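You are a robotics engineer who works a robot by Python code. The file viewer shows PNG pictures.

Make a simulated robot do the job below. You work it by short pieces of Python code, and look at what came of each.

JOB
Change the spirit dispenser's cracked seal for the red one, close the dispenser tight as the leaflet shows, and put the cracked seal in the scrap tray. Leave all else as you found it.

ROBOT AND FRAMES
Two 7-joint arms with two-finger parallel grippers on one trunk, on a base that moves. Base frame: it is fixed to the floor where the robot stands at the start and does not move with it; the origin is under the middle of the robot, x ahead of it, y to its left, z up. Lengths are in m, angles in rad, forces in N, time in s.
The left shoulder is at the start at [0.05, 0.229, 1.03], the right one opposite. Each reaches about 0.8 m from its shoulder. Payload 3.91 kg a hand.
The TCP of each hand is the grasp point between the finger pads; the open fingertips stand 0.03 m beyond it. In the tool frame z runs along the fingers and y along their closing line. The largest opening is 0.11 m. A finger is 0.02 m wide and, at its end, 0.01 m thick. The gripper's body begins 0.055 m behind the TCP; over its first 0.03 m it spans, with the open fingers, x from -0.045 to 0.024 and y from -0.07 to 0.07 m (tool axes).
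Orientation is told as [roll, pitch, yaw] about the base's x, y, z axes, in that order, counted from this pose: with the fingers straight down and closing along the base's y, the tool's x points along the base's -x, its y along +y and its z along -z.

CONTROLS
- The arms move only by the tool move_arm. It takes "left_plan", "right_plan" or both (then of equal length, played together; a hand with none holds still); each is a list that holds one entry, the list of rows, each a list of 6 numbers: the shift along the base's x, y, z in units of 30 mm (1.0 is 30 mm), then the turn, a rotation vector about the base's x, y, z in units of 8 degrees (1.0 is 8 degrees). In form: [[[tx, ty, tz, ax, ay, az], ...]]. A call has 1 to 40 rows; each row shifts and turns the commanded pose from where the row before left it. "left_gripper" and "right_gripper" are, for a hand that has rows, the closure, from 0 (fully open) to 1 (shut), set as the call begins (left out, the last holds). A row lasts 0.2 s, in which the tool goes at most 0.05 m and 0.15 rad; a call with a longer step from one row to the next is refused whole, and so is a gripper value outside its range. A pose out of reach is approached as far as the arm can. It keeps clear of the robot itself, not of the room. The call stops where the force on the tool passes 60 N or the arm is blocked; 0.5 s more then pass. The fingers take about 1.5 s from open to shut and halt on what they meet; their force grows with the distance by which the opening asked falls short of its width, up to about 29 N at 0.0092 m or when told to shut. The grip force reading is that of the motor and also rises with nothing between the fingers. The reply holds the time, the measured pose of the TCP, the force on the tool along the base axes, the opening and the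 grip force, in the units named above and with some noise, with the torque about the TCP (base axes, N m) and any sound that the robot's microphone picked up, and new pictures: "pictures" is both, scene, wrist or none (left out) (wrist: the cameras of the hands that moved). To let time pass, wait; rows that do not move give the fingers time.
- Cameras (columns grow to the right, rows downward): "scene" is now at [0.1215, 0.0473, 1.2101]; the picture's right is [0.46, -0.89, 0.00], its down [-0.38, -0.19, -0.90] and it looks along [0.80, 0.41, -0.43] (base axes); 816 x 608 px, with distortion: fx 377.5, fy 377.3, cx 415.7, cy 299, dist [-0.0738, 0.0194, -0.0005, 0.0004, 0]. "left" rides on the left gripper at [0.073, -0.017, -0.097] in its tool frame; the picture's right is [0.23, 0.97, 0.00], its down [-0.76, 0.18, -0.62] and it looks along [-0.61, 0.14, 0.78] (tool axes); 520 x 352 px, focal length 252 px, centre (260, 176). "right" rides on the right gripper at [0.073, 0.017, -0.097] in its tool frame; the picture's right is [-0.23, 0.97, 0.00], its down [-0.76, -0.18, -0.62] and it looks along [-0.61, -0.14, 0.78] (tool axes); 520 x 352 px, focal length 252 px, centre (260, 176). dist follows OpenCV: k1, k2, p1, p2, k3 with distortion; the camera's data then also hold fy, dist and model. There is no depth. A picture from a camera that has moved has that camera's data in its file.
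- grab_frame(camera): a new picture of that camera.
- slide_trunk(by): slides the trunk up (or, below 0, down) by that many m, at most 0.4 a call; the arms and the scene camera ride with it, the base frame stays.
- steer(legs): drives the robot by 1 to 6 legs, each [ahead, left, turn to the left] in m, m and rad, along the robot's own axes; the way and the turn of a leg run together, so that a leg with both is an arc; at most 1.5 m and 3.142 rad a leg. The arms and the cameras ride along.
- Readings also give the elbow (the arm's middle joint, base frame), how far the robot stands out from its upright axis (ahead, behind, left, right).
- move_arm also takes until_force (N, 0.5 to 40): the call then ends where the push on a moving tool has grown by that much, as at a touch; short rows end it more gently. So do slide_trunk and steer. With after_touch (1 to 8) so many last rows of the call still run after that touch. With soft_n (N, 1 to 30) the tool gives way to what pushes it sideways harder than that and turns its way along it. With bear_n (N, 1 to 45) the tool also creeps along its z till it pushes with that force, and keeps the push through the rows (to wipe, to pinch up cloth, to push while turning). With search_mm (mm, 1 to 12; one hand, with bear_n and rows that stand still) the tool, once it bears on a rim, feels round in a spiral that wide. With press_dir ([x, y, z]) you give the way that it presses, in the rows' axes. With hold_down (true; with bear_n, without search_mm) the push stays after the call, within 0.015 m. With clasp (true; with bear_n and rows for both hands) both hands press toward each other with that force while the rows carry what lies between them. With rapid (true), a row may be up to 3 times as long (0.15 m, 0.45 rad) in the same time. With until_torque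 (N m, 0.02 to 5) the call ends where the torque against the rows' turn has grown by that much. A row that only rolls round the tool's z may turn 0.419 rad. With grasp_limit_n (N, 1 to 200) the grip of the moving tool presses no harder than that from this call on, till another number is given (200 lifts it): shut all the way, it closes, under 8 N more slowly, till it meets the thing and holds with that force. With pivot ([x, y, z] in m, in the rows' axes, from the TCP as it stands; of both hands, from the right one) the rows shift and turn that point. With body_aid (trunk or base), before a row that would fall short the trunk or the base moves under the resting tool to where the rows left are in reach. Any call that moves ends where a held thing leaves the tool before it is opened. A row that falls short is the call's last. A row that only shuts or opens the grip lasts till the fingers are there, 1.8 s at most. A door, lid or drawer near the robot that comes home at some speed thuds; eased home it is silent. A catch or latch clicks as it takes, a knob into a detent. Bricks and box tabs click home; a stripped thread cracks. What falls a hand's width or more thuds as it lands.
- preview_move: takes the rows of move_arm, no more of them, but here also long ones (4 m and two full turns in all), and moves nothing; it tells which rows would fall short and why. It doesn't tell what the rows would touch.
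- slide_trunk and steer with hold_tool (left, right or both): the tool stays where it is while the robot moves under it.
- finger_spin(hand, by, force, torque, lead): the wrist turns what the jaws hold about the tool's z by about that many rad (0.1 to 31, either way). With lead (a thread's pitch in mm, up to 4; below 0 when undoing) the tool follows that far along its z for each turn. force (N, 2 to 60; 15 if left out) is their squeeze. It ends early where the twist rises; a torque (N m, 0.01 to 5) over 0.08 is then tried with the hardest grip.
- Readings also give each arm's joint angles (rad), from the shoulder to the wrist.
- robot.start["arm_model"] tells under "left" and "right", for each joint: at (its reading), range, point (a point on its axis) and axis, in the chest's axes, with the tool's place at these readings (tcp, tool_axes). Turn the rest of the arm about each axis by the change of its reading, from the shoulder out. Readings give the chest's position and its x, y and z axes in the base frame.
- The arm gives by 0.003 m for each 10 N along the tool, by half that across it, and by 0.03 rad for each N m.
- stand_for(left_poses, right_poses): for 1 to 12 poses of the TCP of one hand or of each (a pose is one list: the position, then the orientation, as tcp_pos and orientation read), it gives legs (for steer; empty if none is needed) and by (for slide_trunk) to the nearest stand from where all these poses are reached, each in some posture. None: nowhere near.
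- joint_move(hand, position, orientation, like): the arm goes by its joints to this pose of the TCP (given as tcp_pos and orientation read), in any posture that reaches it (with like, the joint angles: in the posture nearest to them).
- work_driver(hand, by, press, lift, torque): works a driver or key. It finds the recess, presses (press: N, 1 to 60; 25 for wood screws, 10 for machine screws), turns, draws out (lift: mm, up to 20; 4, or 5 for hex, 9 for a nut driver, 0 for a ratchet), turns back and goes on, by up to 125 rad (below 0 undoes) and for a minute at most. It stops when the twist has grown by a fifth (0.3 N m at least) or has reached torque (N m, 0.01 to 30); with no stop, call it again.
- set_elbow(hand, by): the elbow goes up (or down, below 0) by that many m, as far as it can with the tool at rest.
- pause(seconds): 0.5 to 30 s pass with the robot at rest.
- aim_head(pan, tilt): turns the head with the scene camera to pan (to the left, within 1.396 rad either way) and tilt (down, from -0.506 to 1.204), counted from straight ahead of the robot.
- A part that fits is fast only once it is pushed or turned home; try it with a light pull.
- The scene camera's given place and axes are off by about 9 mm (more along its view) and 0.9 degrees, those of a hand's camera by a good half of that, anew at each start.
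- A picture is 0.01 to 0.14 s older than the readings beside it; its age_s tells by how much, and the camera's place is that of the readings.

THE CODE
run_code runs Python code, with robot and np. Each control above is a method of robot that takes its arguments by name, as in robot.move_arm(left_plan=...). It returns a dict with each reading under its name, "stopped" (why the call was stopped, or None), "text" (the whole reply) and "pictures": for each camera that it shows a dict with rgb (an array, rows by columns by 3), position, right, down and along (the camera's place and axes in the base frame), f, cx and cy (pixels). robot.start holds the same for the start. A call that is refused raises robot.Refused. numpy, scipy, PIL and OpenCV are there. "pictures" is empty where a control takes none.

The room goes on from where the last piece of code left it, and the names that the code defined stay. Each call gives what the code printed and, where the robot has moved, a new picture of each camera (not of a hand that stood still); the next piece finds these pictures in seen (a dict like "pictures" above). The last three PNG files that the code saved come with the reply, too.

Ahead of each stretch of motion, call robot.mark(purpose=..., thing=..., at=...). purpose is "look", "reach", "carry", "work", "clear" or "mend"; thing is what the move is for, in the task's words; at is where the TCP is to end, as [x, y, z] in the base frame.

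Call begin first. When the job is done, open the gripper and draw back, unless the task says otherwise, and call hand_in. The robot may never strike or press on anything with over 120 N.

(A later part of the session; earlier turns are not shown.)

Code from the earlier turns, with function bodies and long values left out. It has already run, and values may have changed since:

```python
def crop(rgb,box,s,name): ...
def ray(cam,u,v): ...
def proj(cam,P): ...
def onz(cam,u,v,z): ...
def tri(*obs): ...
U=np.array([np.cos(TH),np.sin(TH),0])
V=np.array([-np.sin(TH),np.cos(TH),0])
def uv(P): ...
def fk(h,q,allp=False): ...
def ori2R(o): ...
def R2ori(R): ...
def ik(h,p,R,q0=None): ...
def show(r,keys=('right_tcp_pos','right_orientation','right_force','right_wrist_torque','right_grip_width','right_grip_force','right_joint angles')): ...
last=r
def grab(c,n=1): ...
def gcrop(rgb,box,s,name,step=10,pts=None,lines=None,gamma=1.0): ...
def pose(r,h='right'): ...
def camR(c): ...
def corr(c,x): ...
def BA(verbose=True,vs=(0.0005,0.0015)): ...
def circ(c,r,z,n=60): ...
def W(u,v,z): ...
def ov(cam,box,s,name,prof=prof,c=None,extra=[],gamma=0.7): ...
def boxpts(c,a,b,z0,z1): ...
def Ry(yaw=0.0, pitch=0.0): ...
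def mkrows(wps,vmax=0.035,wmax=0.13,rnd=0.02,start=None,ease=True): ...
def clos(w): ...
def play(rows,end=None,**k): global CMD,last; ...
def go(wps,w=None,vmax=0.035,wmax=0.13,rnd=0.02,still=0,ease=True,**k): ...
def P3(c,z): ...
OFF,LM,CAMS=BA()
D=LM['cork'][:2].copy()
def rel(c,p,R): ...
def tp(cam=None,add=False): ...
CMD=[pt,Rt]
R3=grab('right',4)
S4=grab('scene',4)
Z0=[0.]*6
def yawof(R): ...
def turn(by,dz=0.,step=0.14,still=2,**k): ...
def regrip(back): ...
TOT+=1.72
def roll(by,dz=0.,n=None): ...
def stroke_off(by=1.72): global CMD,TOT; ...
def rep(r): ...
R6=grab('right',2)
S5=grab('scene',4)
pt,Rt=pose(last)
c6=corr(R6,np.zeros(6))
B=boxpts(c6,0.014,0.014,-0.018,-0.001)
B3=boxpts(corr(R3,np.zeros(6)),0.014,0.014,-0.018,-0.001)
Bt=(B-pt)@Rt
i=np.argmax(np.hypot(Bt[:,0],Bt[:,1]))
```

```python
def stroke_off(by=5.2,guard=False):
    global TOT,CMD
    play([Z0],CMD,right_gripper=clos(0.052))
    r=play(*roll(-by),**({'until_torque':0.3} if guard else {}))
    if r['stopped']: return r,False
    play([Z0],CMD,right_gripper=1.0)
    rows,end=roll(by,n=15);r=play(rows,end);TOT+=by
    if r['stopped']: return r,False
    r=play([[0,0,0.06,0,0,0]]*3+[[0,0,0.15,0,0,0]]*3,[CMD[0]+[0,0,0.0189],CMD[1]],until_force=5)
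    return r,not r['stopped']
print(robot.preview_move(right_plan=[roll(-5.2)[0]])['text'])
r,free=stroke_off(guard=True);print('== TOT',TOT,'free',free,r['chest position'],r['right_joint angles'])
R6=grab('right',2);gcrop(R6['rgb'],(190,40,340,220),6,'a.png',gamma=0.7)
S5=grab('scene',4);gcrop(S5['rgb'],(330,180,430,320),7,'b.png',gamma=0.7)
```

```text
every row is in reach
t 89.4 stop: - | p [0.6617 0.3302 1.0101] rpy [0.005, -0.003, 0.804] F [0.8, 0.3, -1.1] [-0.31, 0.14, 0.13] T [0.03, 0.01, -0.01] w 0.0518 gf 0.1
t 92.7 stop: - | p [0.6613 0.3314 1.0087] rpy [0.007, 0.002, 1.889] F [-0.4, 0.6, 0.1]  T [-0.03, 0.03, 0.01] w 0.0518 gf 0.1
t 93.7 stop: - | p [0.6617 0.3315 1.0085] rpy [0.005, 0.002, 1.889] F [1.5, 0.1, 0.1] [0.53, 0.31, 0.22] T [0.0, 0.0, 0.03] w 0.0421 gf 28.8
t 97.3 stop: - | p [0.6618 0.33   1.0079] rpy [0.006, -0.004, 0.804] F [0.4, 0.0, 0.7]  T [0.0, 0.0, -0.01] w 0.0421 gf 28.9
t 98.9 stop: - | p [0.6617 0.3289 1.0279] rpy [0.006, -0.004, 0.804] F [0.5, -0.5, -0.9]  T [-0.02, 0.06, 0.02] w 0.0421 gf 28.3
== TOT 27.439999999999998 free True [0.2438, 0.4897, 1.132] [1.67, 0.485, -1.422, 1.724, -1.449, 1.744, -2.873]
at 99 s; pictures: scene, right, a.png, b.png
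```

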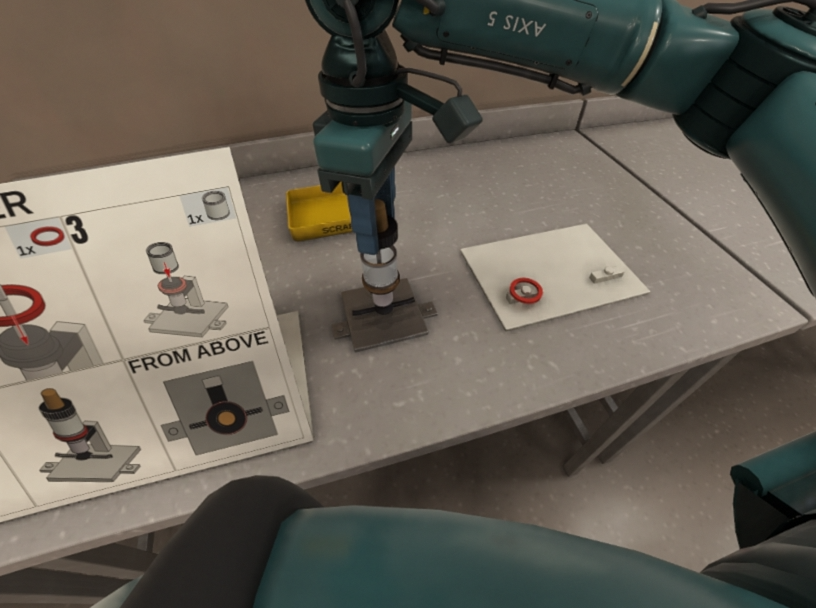

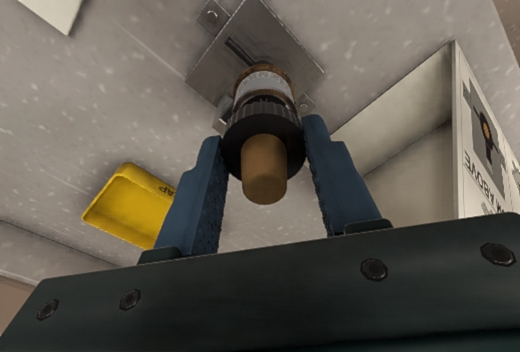

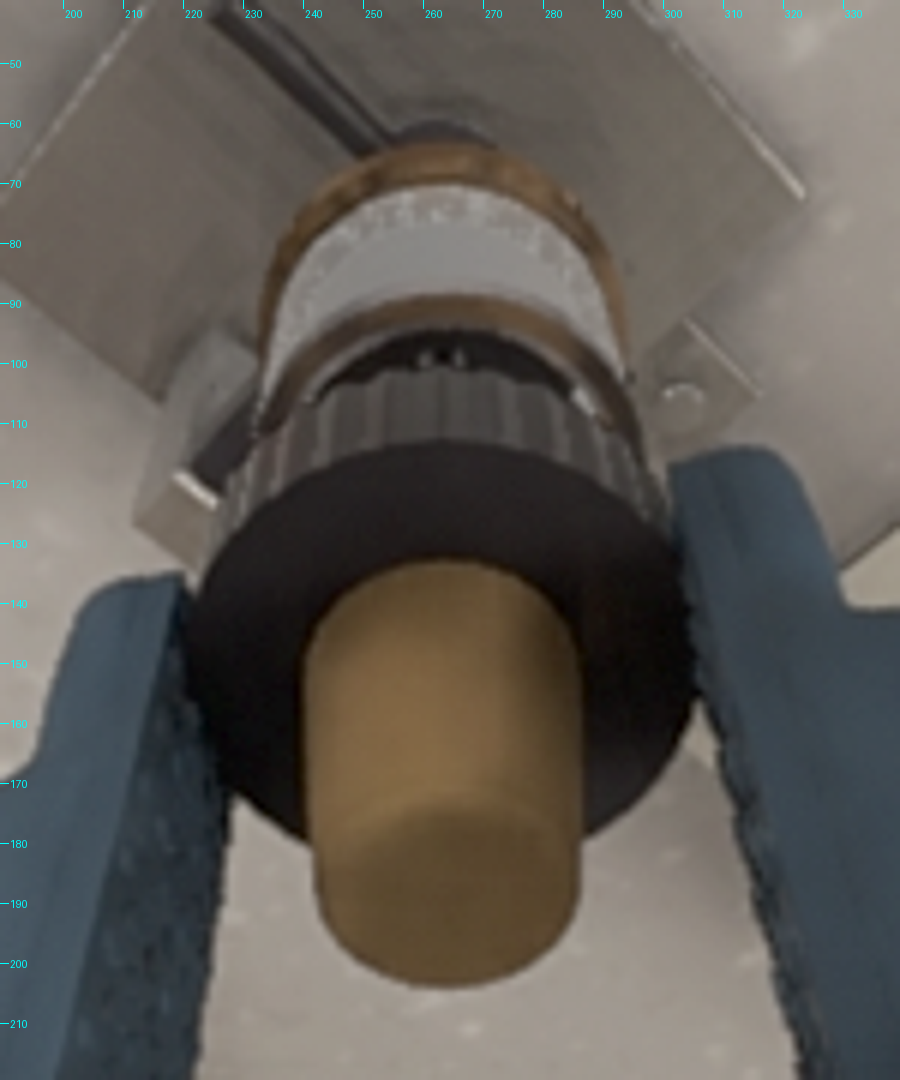

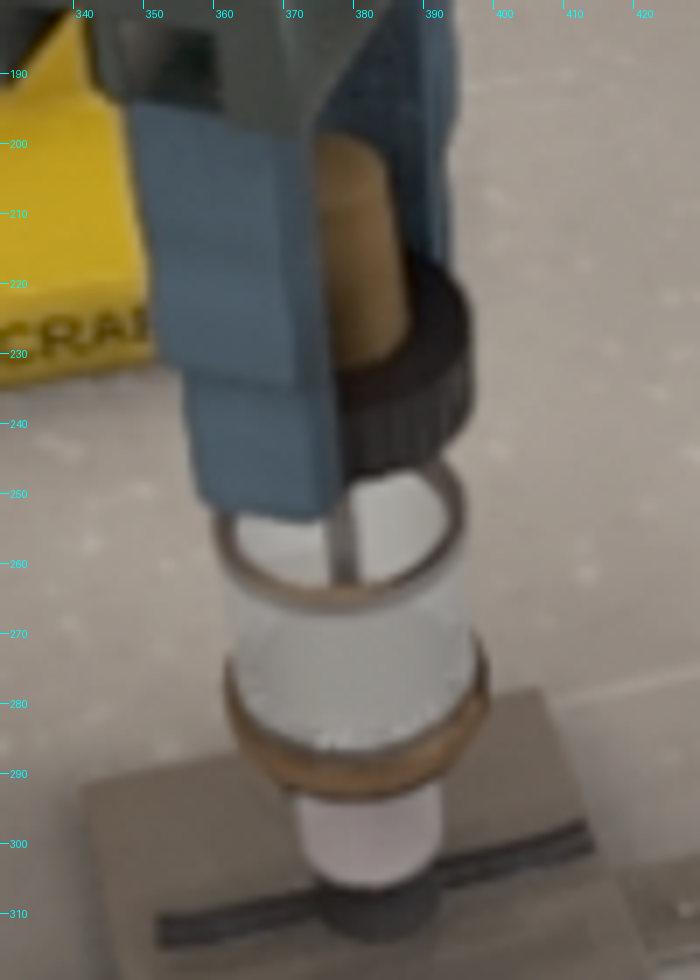

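```python
CAP_IN_HAND=R6
CAPP=W(0.655,0.165,0)[:2];GLP=W(0.655,0.258,0)[:2]
wps=[(P3(CMD[0],1.065),CMD[1]),(P3(CMD[0],1.065)*0.65+0.35*P3(CAPP,1.065),Ry(0.55)),(P3(CAPP,0.95),Ry(0.0)),(P3(CAPP,0.897),Ry(0.0))]
rows,end=mkrows(wps,rnd=0.012)
print(len(rows),robot.preview_move(right_plan=[rows])['text'])
print(np.cumsum(np.array(rows)[:4,:3],0)*0.03)
robot.mark(purpose='carry',thing='dispenser cap',at=list(P3(CAPP,0.886)))
r=play(rows,end);print(r['right_joint angles'])
R7=grab('right',4);S7=grab('scene',6);pR7=pose(r)
gcrop(S7['rgb'],(490,190,610,310),8,'b.png',gamma=0.7)
gcrop(S7['rgb'],(340,225,420,320),11,'a.png',gamma=0.7)
```

```text
15 every row is in reach
[[ 0.     -0.0001  0.0114]
 [ 0.0002 -0.0042  0.0311]
 [ 0.0013 -0.0285  0.0358]
 [ 0.0026 -0.0569  0.0358]]
t 102.3 stop: - | p [0.6743 0.0336 0.8949] rpy [-0.005, -0.001, -0.188] F [0.5, -0.5, -0.7]  T [0.02, 0.02, -0.01] w 0.0421 gf 28.6
[1.414, 1.005, -1.517, 1.456, -1.649, 1.485, -2.688]
at 102 s; pictures: scene, right, b.png, a.png
```

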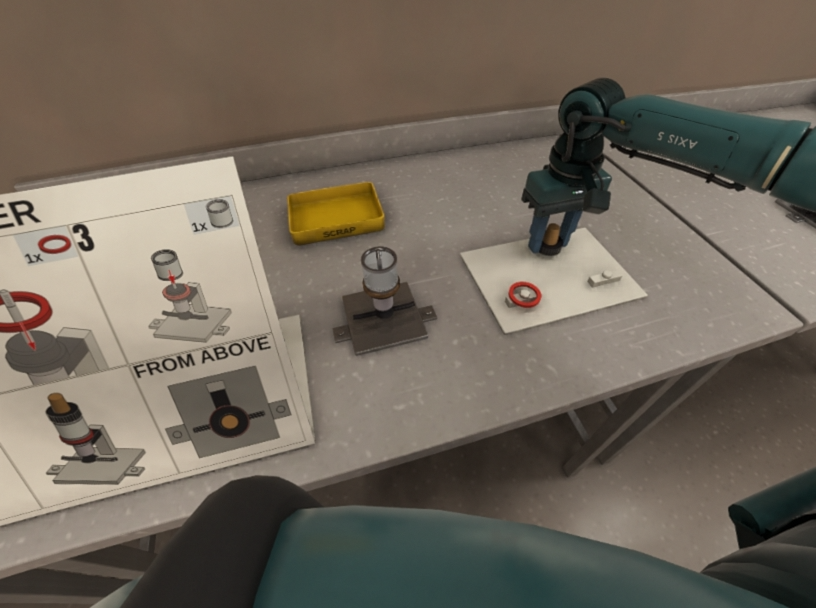

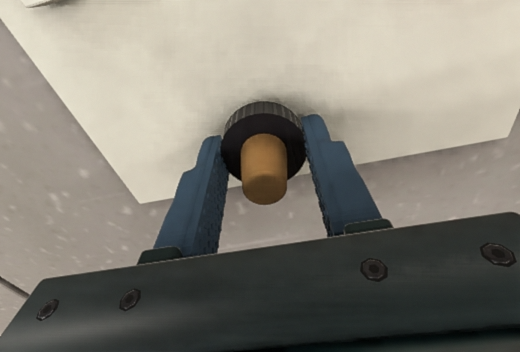

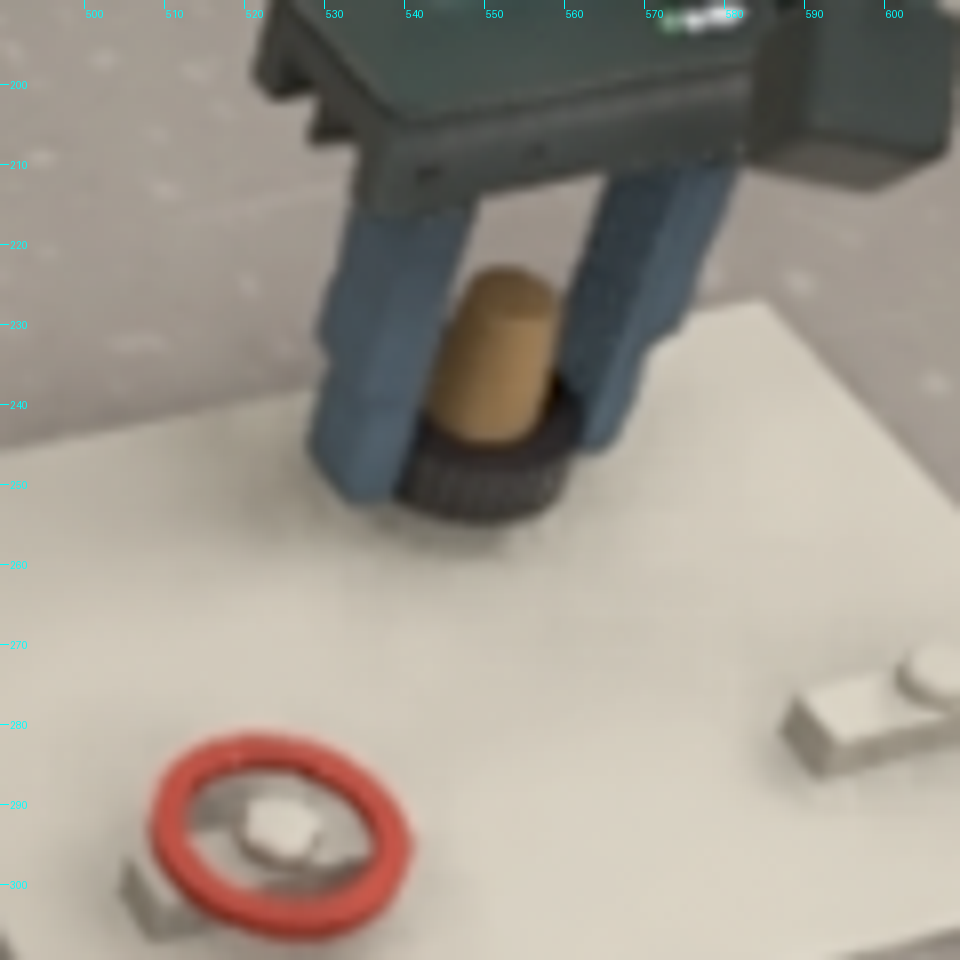

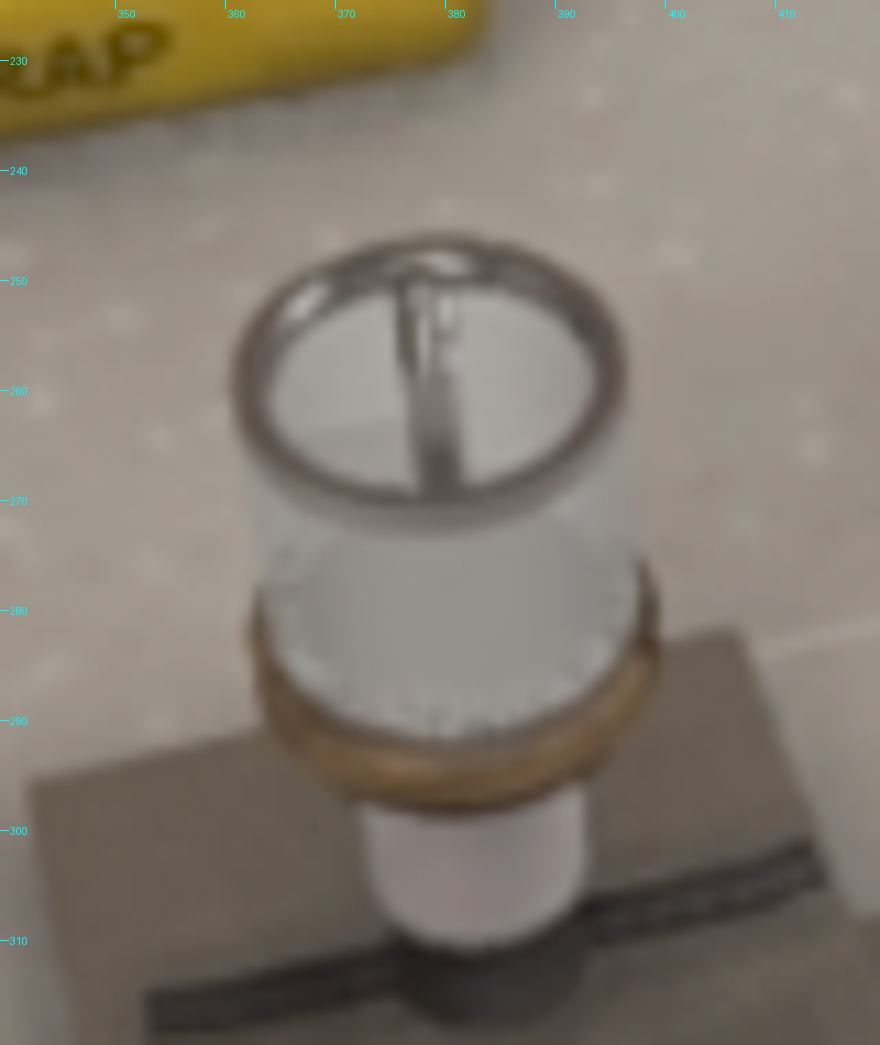

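```python
r=play([[0,0,-0.1,0,0,0]]*2+[[0,0,-0.05,0,0,0]]*8,None,until_force=2.5)
CAPPOSE=pose(r)
R8=grab('right',2);gcrop(R8['rgb'],(190,60,340,220),6,'a.png',gamma=0.7)
```

```text
t 103.7 stop: stopped in row 4 (right hand): the force on the tool changed | p [0.6741 0.0348 0.8897] rpy [-0.007, 0.001, -0.186] F [0.0, -1.0, 1.2]  T [0.01, 0.03, 0.0] w 0.0421 gf 29.0
at 104 s; pictures: scene, right, a.png
```

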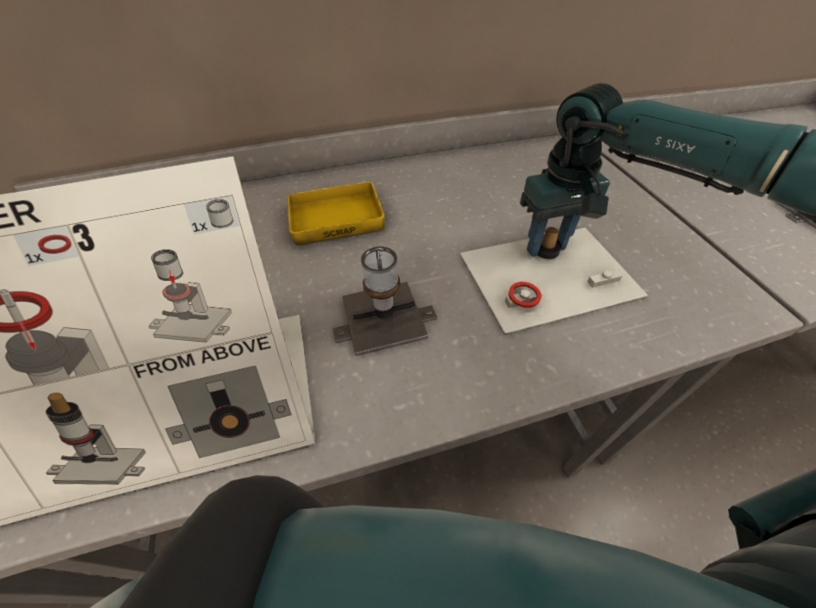

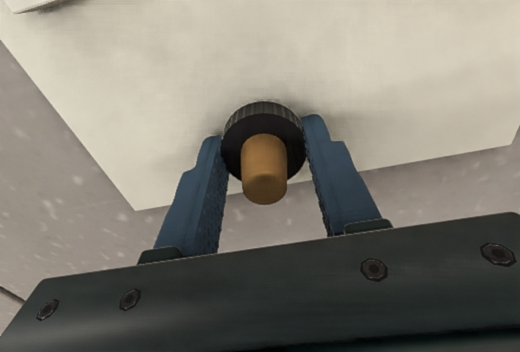

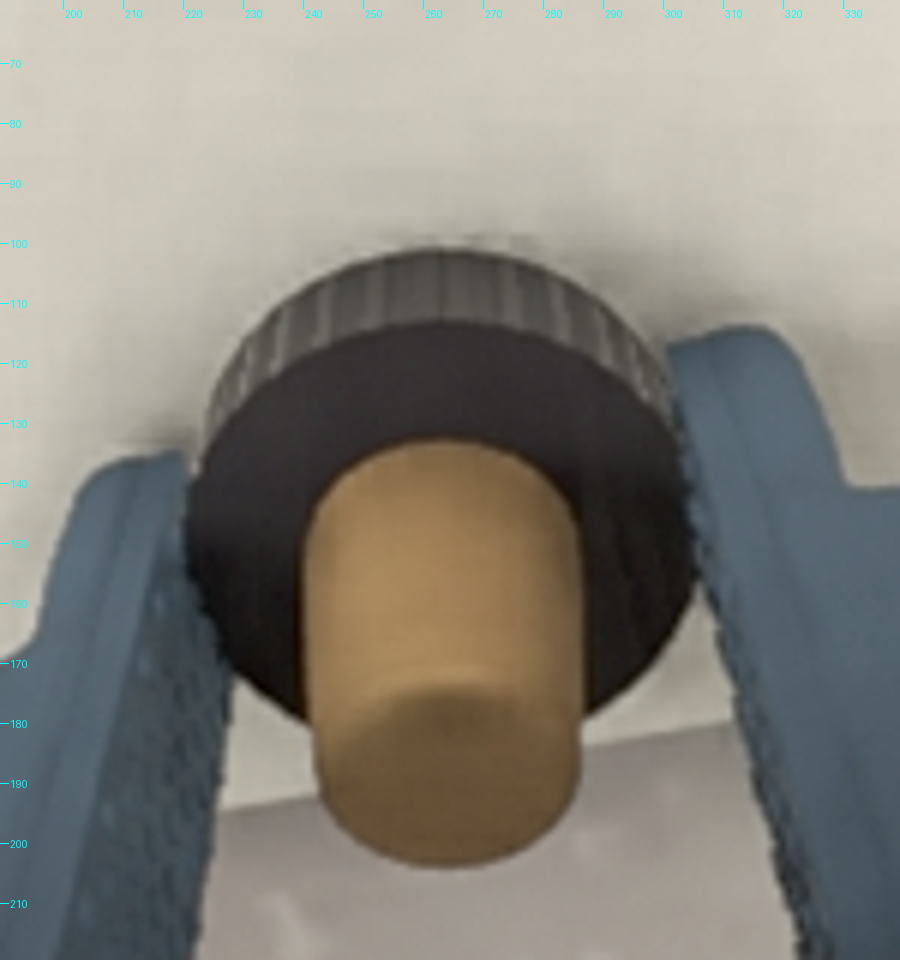

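```python
robot.mark(purpose='clear',thing='dispenser cap',at=list(P3(CMD[0],0.95)))
r=play([Z0],CMD,right_gripper=clos(0.058))
R9=grab('right',2);gcrop(R9['rgb'],(190,60,340,220),6,'a.png',gamma=0.7)
CMD=list(pose(r))
robot.mark(purpose='reach',thing='dispenser glass',at=list(P3(D,0.98)))
wps=[(P3(CMD[0],0.97),Ry(0)),(P3(D,1.045)-0.06*V,Ry(0)),(P3(D,1.04),Ry(0)),(P3(D,0.98),Ry(0))]
r=go(wps,rnd=0.012,still=1)
R10=grab('right',4);S10=grab('scene',6);pR10=pose(r)
ov(corr(R10,OFF['r']),(190,70,340,220),6,'b.png',prof=[(0.02,0.974),(0.003,0.987),(0.0225,0.9335)])
gcrop(S10['rgb'],(335,225,425,320),10,'c.png',gamma=0.7)
```

```text
t 104.3 stop: - | p [0.674  0.0348 0.8897] rpy [-0.007, 0.001, -0.186] F [0.4, 1.1, -0.1] [-0.32, -0.2, 0.04] T [-0.02, 0.04, 0.03] w 0.0578 gf 0.1
t 107.8 stop: - | p [0.6618 0.33   0.9793] rpy [0.002, -0.006, -0.195] F [-0.9, -0.5, 0.3]  T [0.03, 0.01, -0.01] w 0.0578 gf 0.2
at 108 s; pictures: scene, right, a.png, b.png, c.png
```

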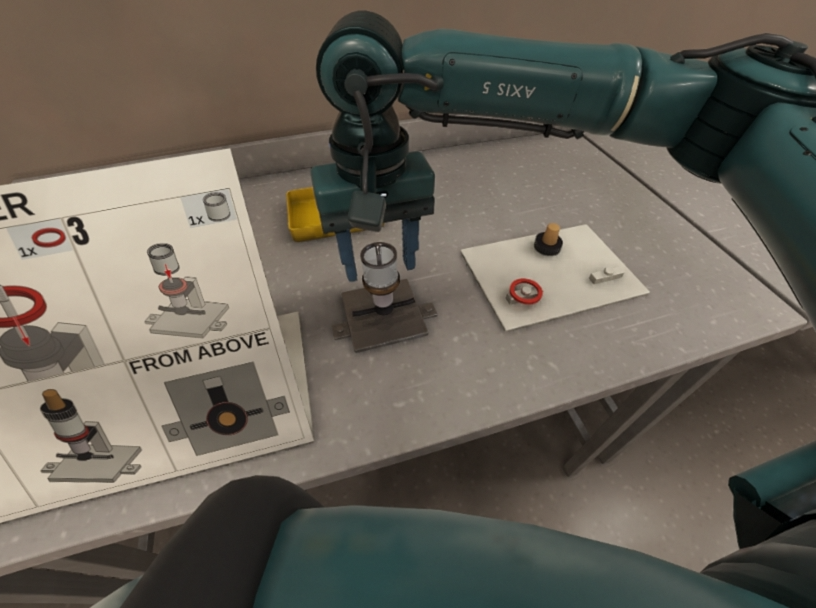

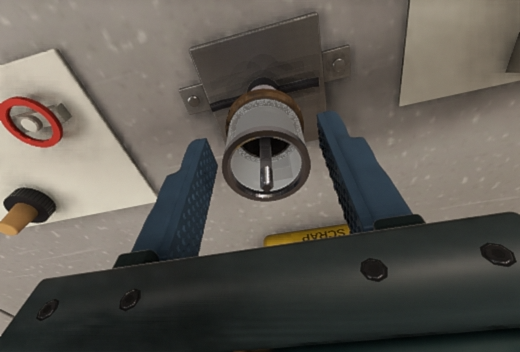

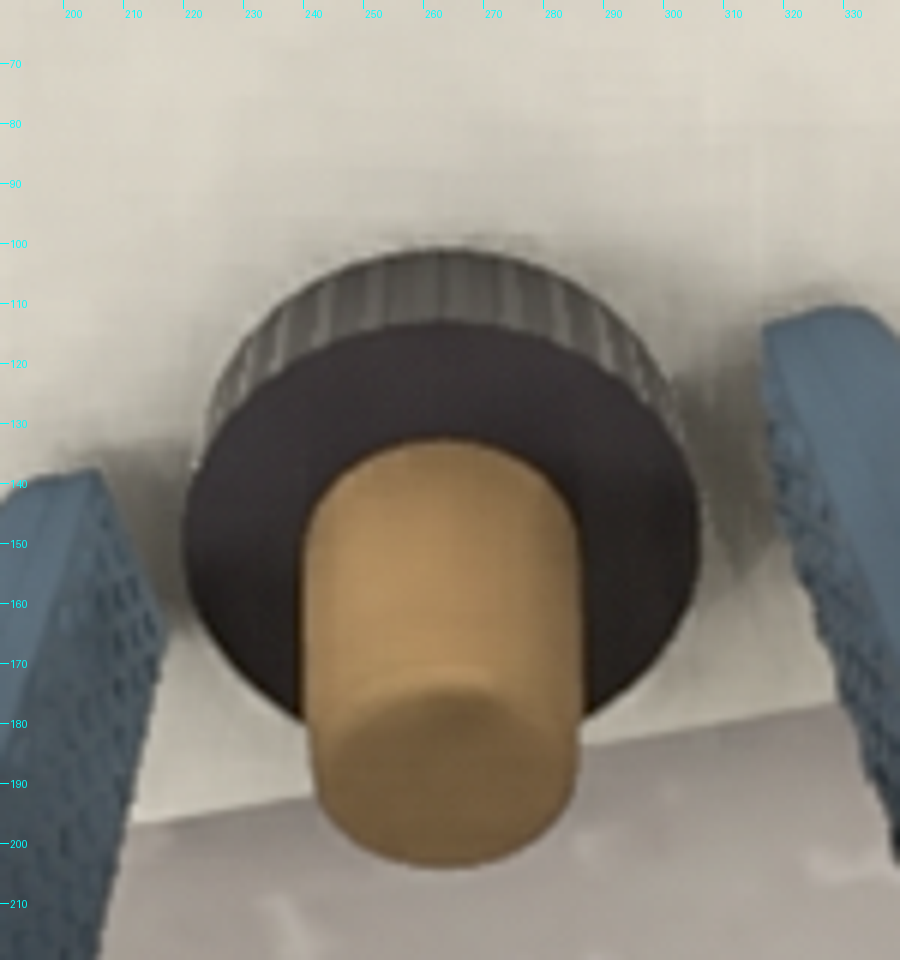

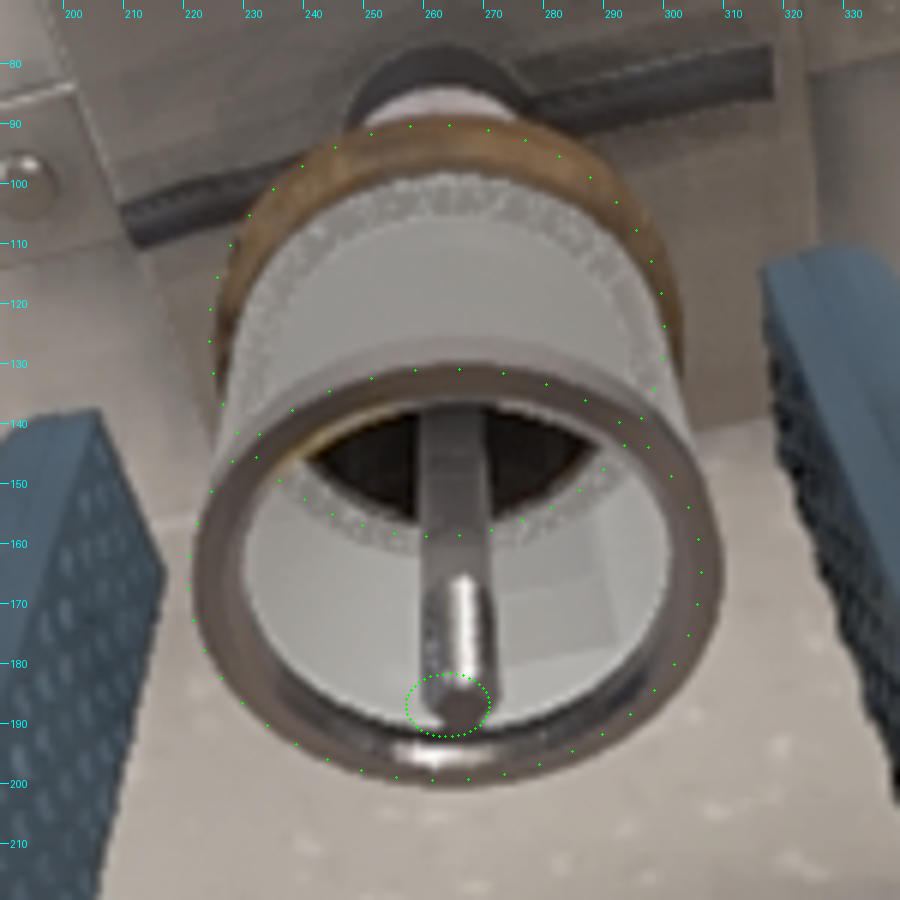

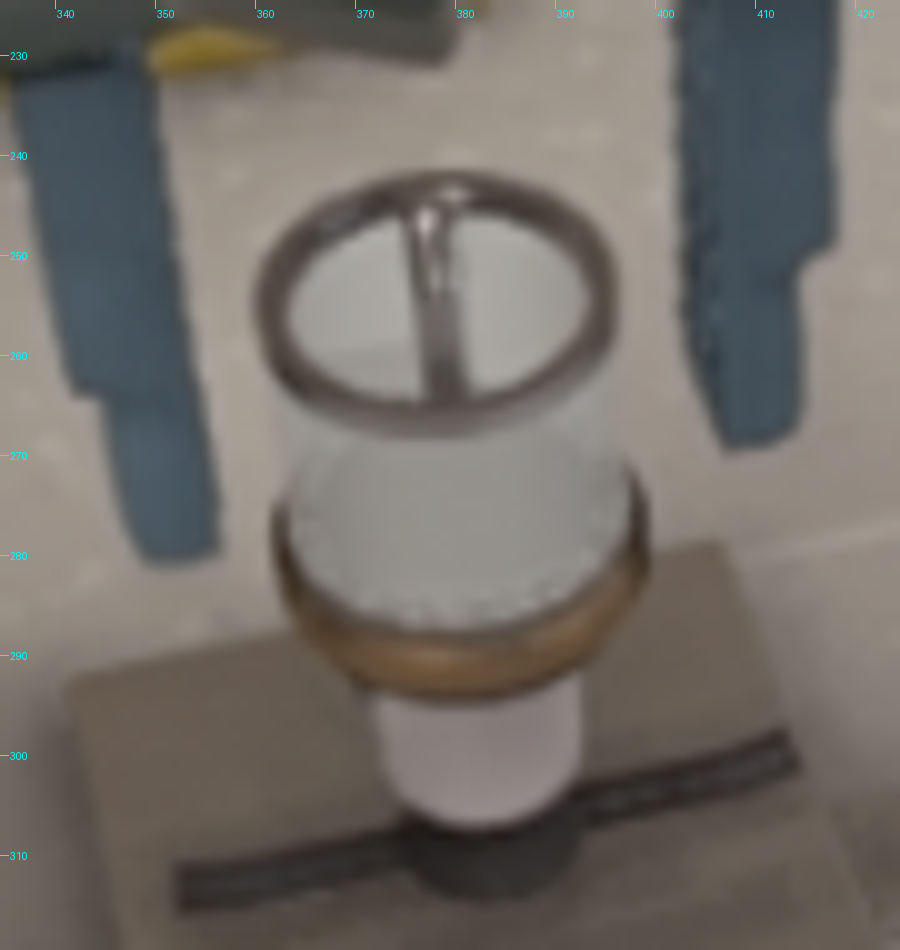

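```python
robot.mark(purpose='carry',thing='dispenser glass',at=list(P3(GLP,0.90)))
r=play([Z0],CMD,right_gripper=1.0,grasp_limit_n=15)
GL_GRIP=pose(r);R11=grab('right',3)
r=play([[0,0,0.08,0,0,0]]+[[0,0,0.16,0,0,0]]*2,[CMD[0]+[0,0,0.012],CMD[1]],until_force=8)
R12=grab('right',3);S12=grab('scene',4)
gcrop(R11['rgb'],(190,70,340,220),6,'a.png',gamma=0.7)
gcrop(R12['rgb'],(190,70,340,220),6,'b.png',gamma=0.7)
gcrop(S12['rgb'],(335,225,425,320),10,'c.png',gamma=0.7)
```

```text
t 109.1 stop: - | p [0.6599 0.3297 0.9812] rpy [0.004, -0.006, -0.197] F [0.4, 0.7, 2.0] [0.1, 0.28, 0.46] T [-0.06, -0.01, -0.03] w 0.0411 gf 14.1
t 110.1 stop: - | p [0.6603 0.3292 0.9917] rpy [0.003, -0.005, -0.196] F [-1.3, 0.0, -0.5]  T [0.01, 0.03, 0.03] w 0.0411 gf 14.2
at 110 s; pictures: scene, right, a.png, b.png, c.png
```

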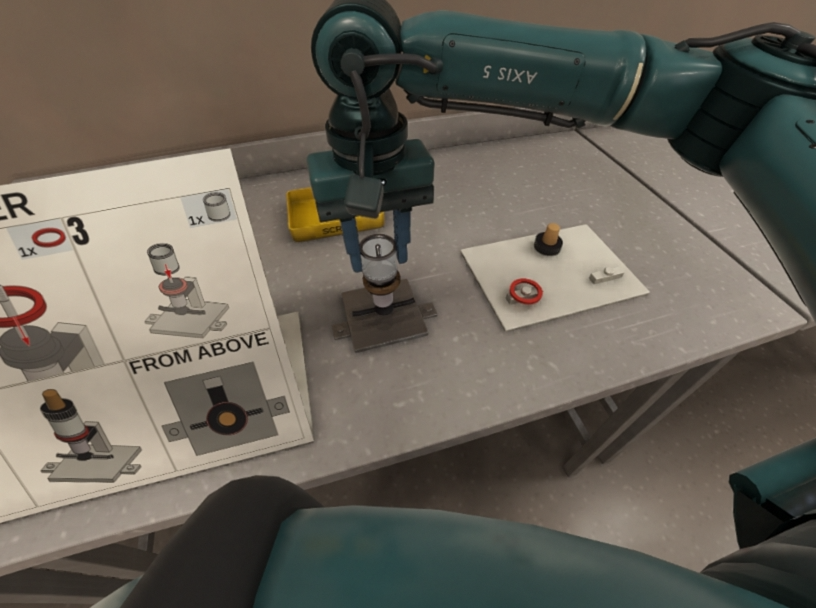

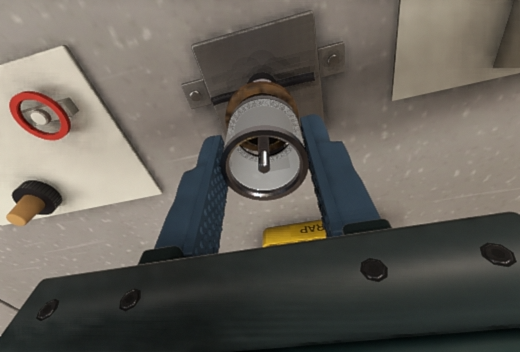

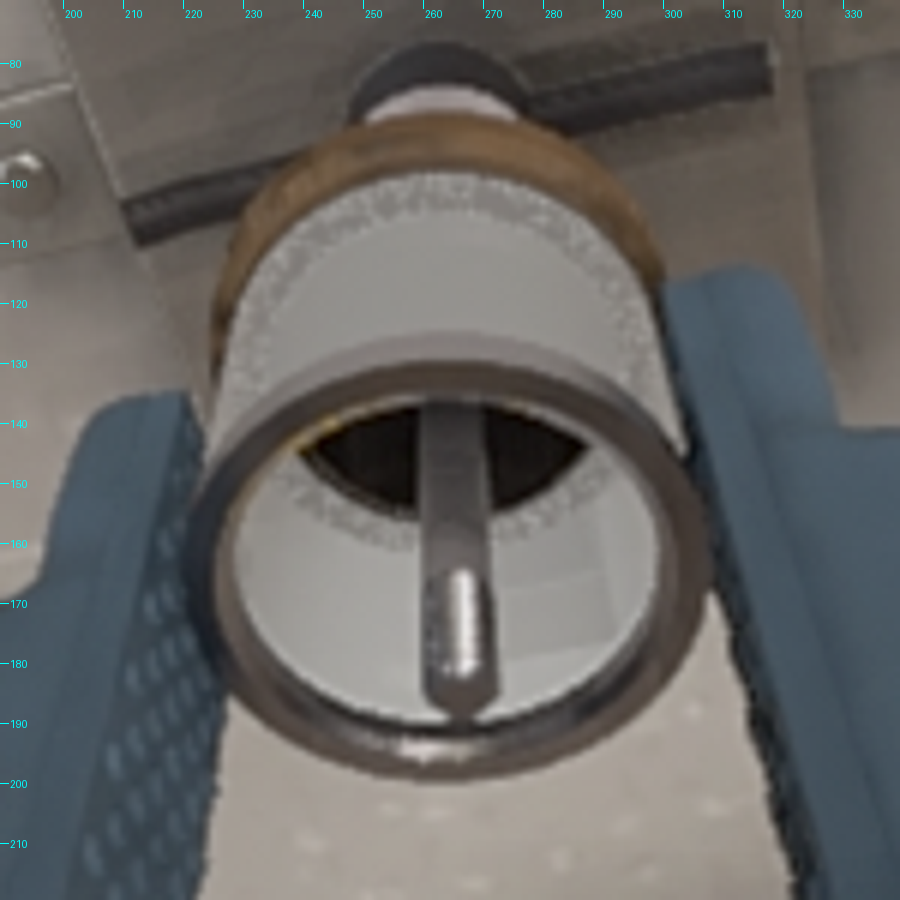

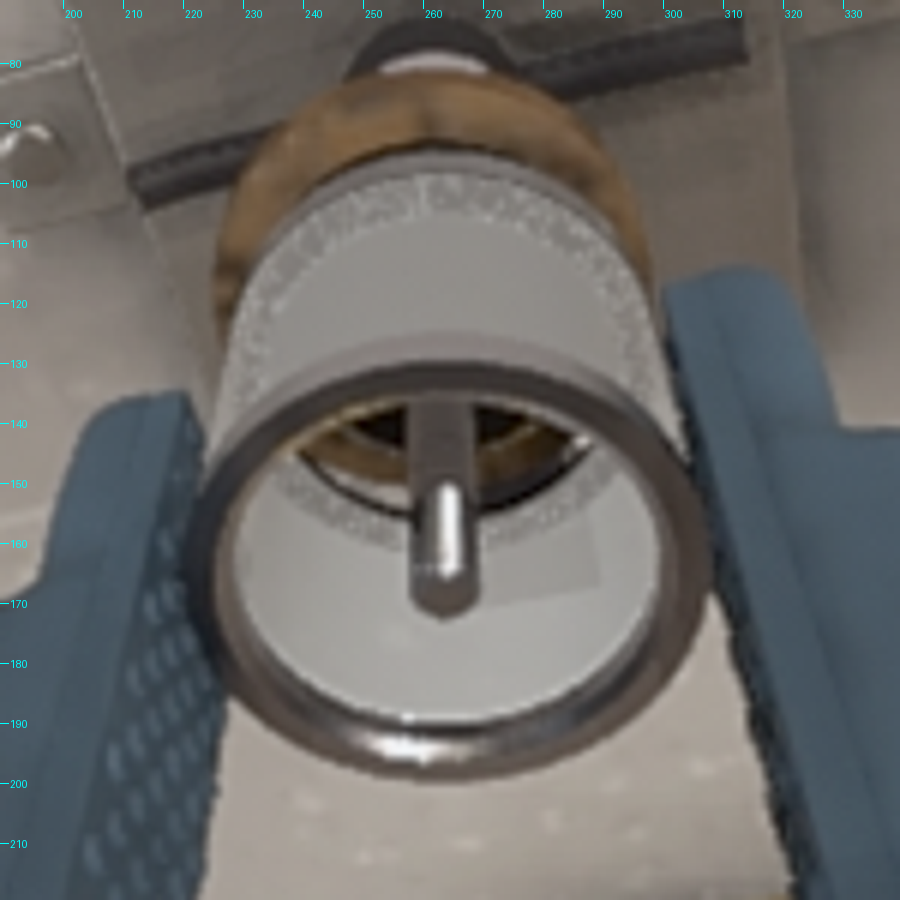

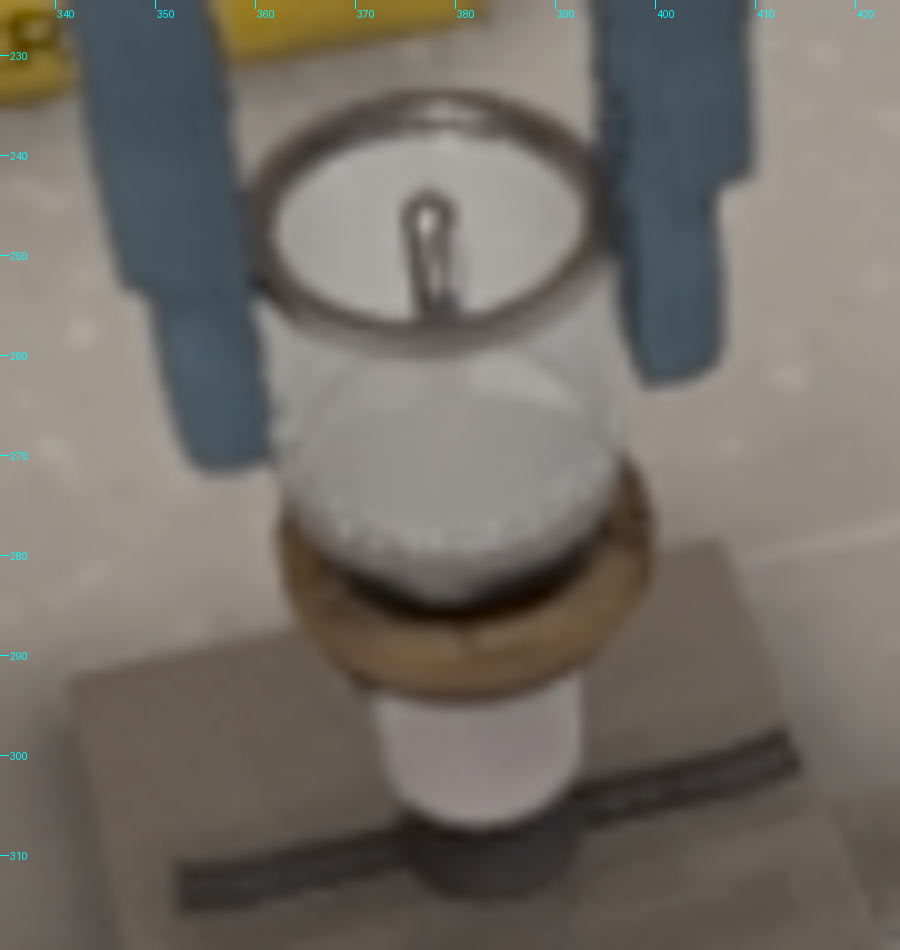

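```python
wps=[(P3(CMD[0],1.055),Ry(0)),(P3(D,1.055)-0.07*V+0.025*U,Ry(0)),(P3(GLP,0.97),Ry(0)),(P3(GLP,0.911),Ry(0))]
rows,end=mkrows(wps,rnd=0.011)
print(np.cumsum(np.array(rows)[:5,:3],0)*0.03)
r=play(rows,end)
r=play([[0,0,-0.1,0,0,0]]*2+[[0,0,-0.05,0,0,0]]*8,None,until_force=2.5)
GLPOSE=pose(r)
R13=grab('right',3);S13=grab('scene',8)
gcrop(R13['rgb'],(190,70,340,220),6,'a.png',gamma=0.7)
gcrop(S13['rgb'],(345,235,415,320),12,'c.png',gamma=0.7)
```

```text
[[ 0.      0.      0.0111]
 [ 0.     -0.      0.0347]
 [ 0.0009 -0.0062  0.0601]
 [ 0.0051 -0.0346  0.063 ]
 [ 0.0097 -0.0656  0.0622]]
t 113.1 stop: - | p [0.6935 0.1248 0.9104] rpy [0.003, 0.0, -0.195] F [0.2, -0.6, -1.4]  T [0.01, 0.05, -0.01] w 0.0411 gf 14.1
t 115.2 stop: stopped in row 8 (right hand): the force on the tool changed | p [0.6927 0.1268 0.8997] rpy [0.003, 0.0, -0.195] F [0.6, 0.7, -0.1]  T [-0.01, 0.01, -0.02] w 0.0411 gf 14.0
at 115 s; pictures: scene, right, a.png, c.png
```

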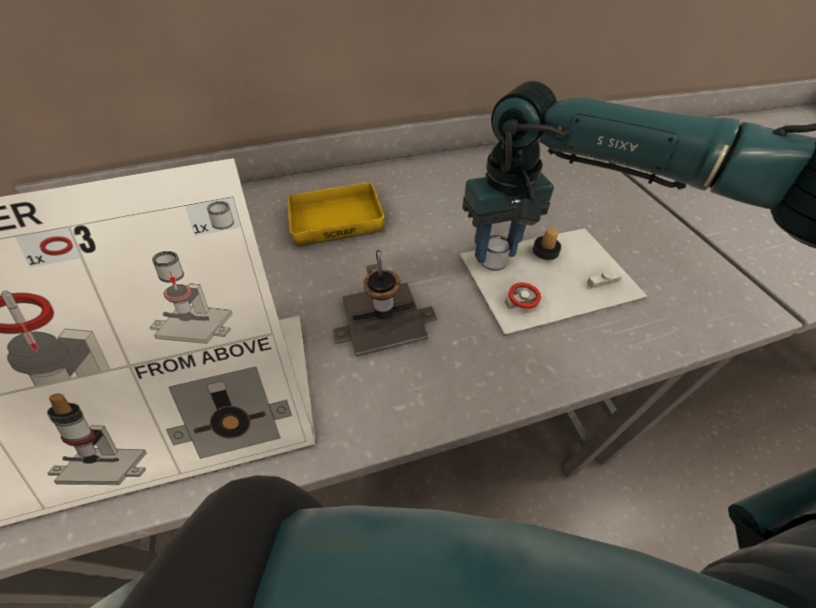

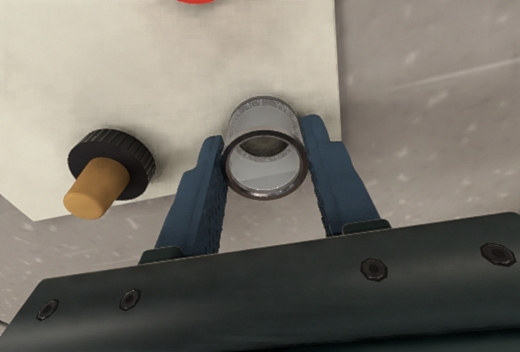

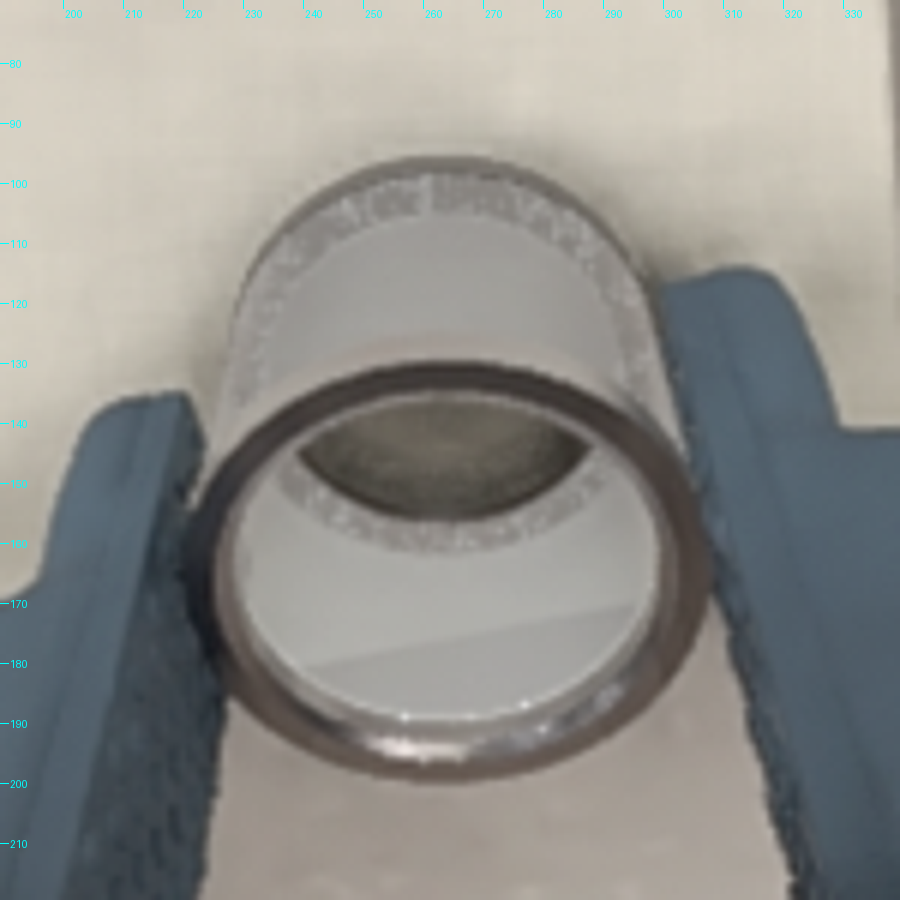

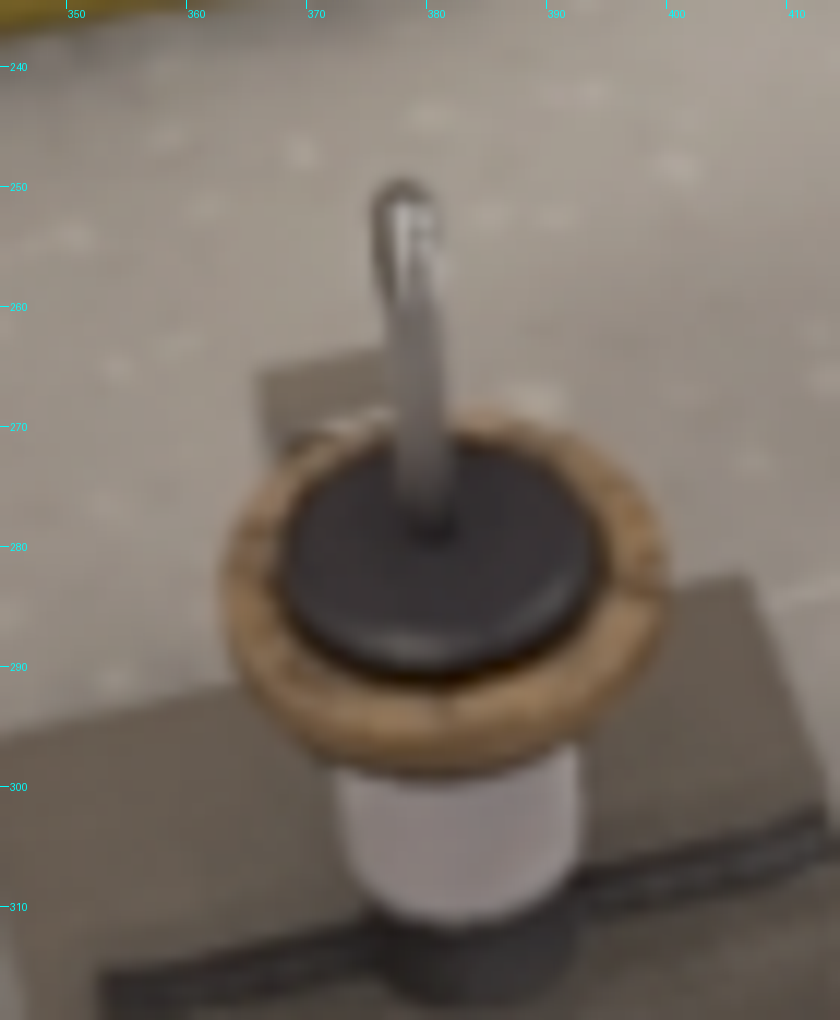

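```python
robot.mark(purpose='clear',thing='dispenser glass',at=list(P3(CMD[0],0.96)))
r=play([Z0],CMD,right_gripper=clos(0.058))
R14=grab('right',2);GLPOSE2=pose(r)
CMD=[(GLPOSE[0]+GLPOSE2[0])/2,pose(r)[1]]
robot.mark(purpose='reach',thing='cracked seal',at=list(P3(D,0.958)))
wps=[(P3(CMD[0],0.97),Ry(0)),(P3(D,1.04)-0.06*V,Ry(0)),(P3(D,1.035),Ry(0)),(P3(D,0.9585),Ry(0))]
r=go(wps,rnd=0.012,still=1)
R15=grab('right',6);S15=grab('scene',8);pR15=pose(r)
gcrop(R14['rgb'],(190,70,340,220),6,'a.png',gamma=0.7)
ov(corr(R15,OFF['r']),(190,80,340,230),7,'b.png',prof=[(0.016,0.940),(0.003,0.987),(0.0225,0.932)])
gcrop(S15['rgb'],(335,235,425,320),11,'c.png',gamma=0.7)
```

```text
t 115.8 stop: - | p [0.6926 0.1268 0.8997] rpy [0.003, 0.0, -0.195] F [1.0, -0.6, 0.8] [-0.13, 0.33, 0.17] T [-0.04, 0.0, -0.04] w 0.0579 gf 0.0
t 118.8 stop: - | p [0.6623 0.328  0.9576] rpy [0.001, -0.003, -0.186] F [0.0, -0.3, 0.0]  T [0.02, 0.01, 0.0] w 0.0579 gf 0.0
at 119 s; pictures: scene, right, a.png, b.png, c.png
```

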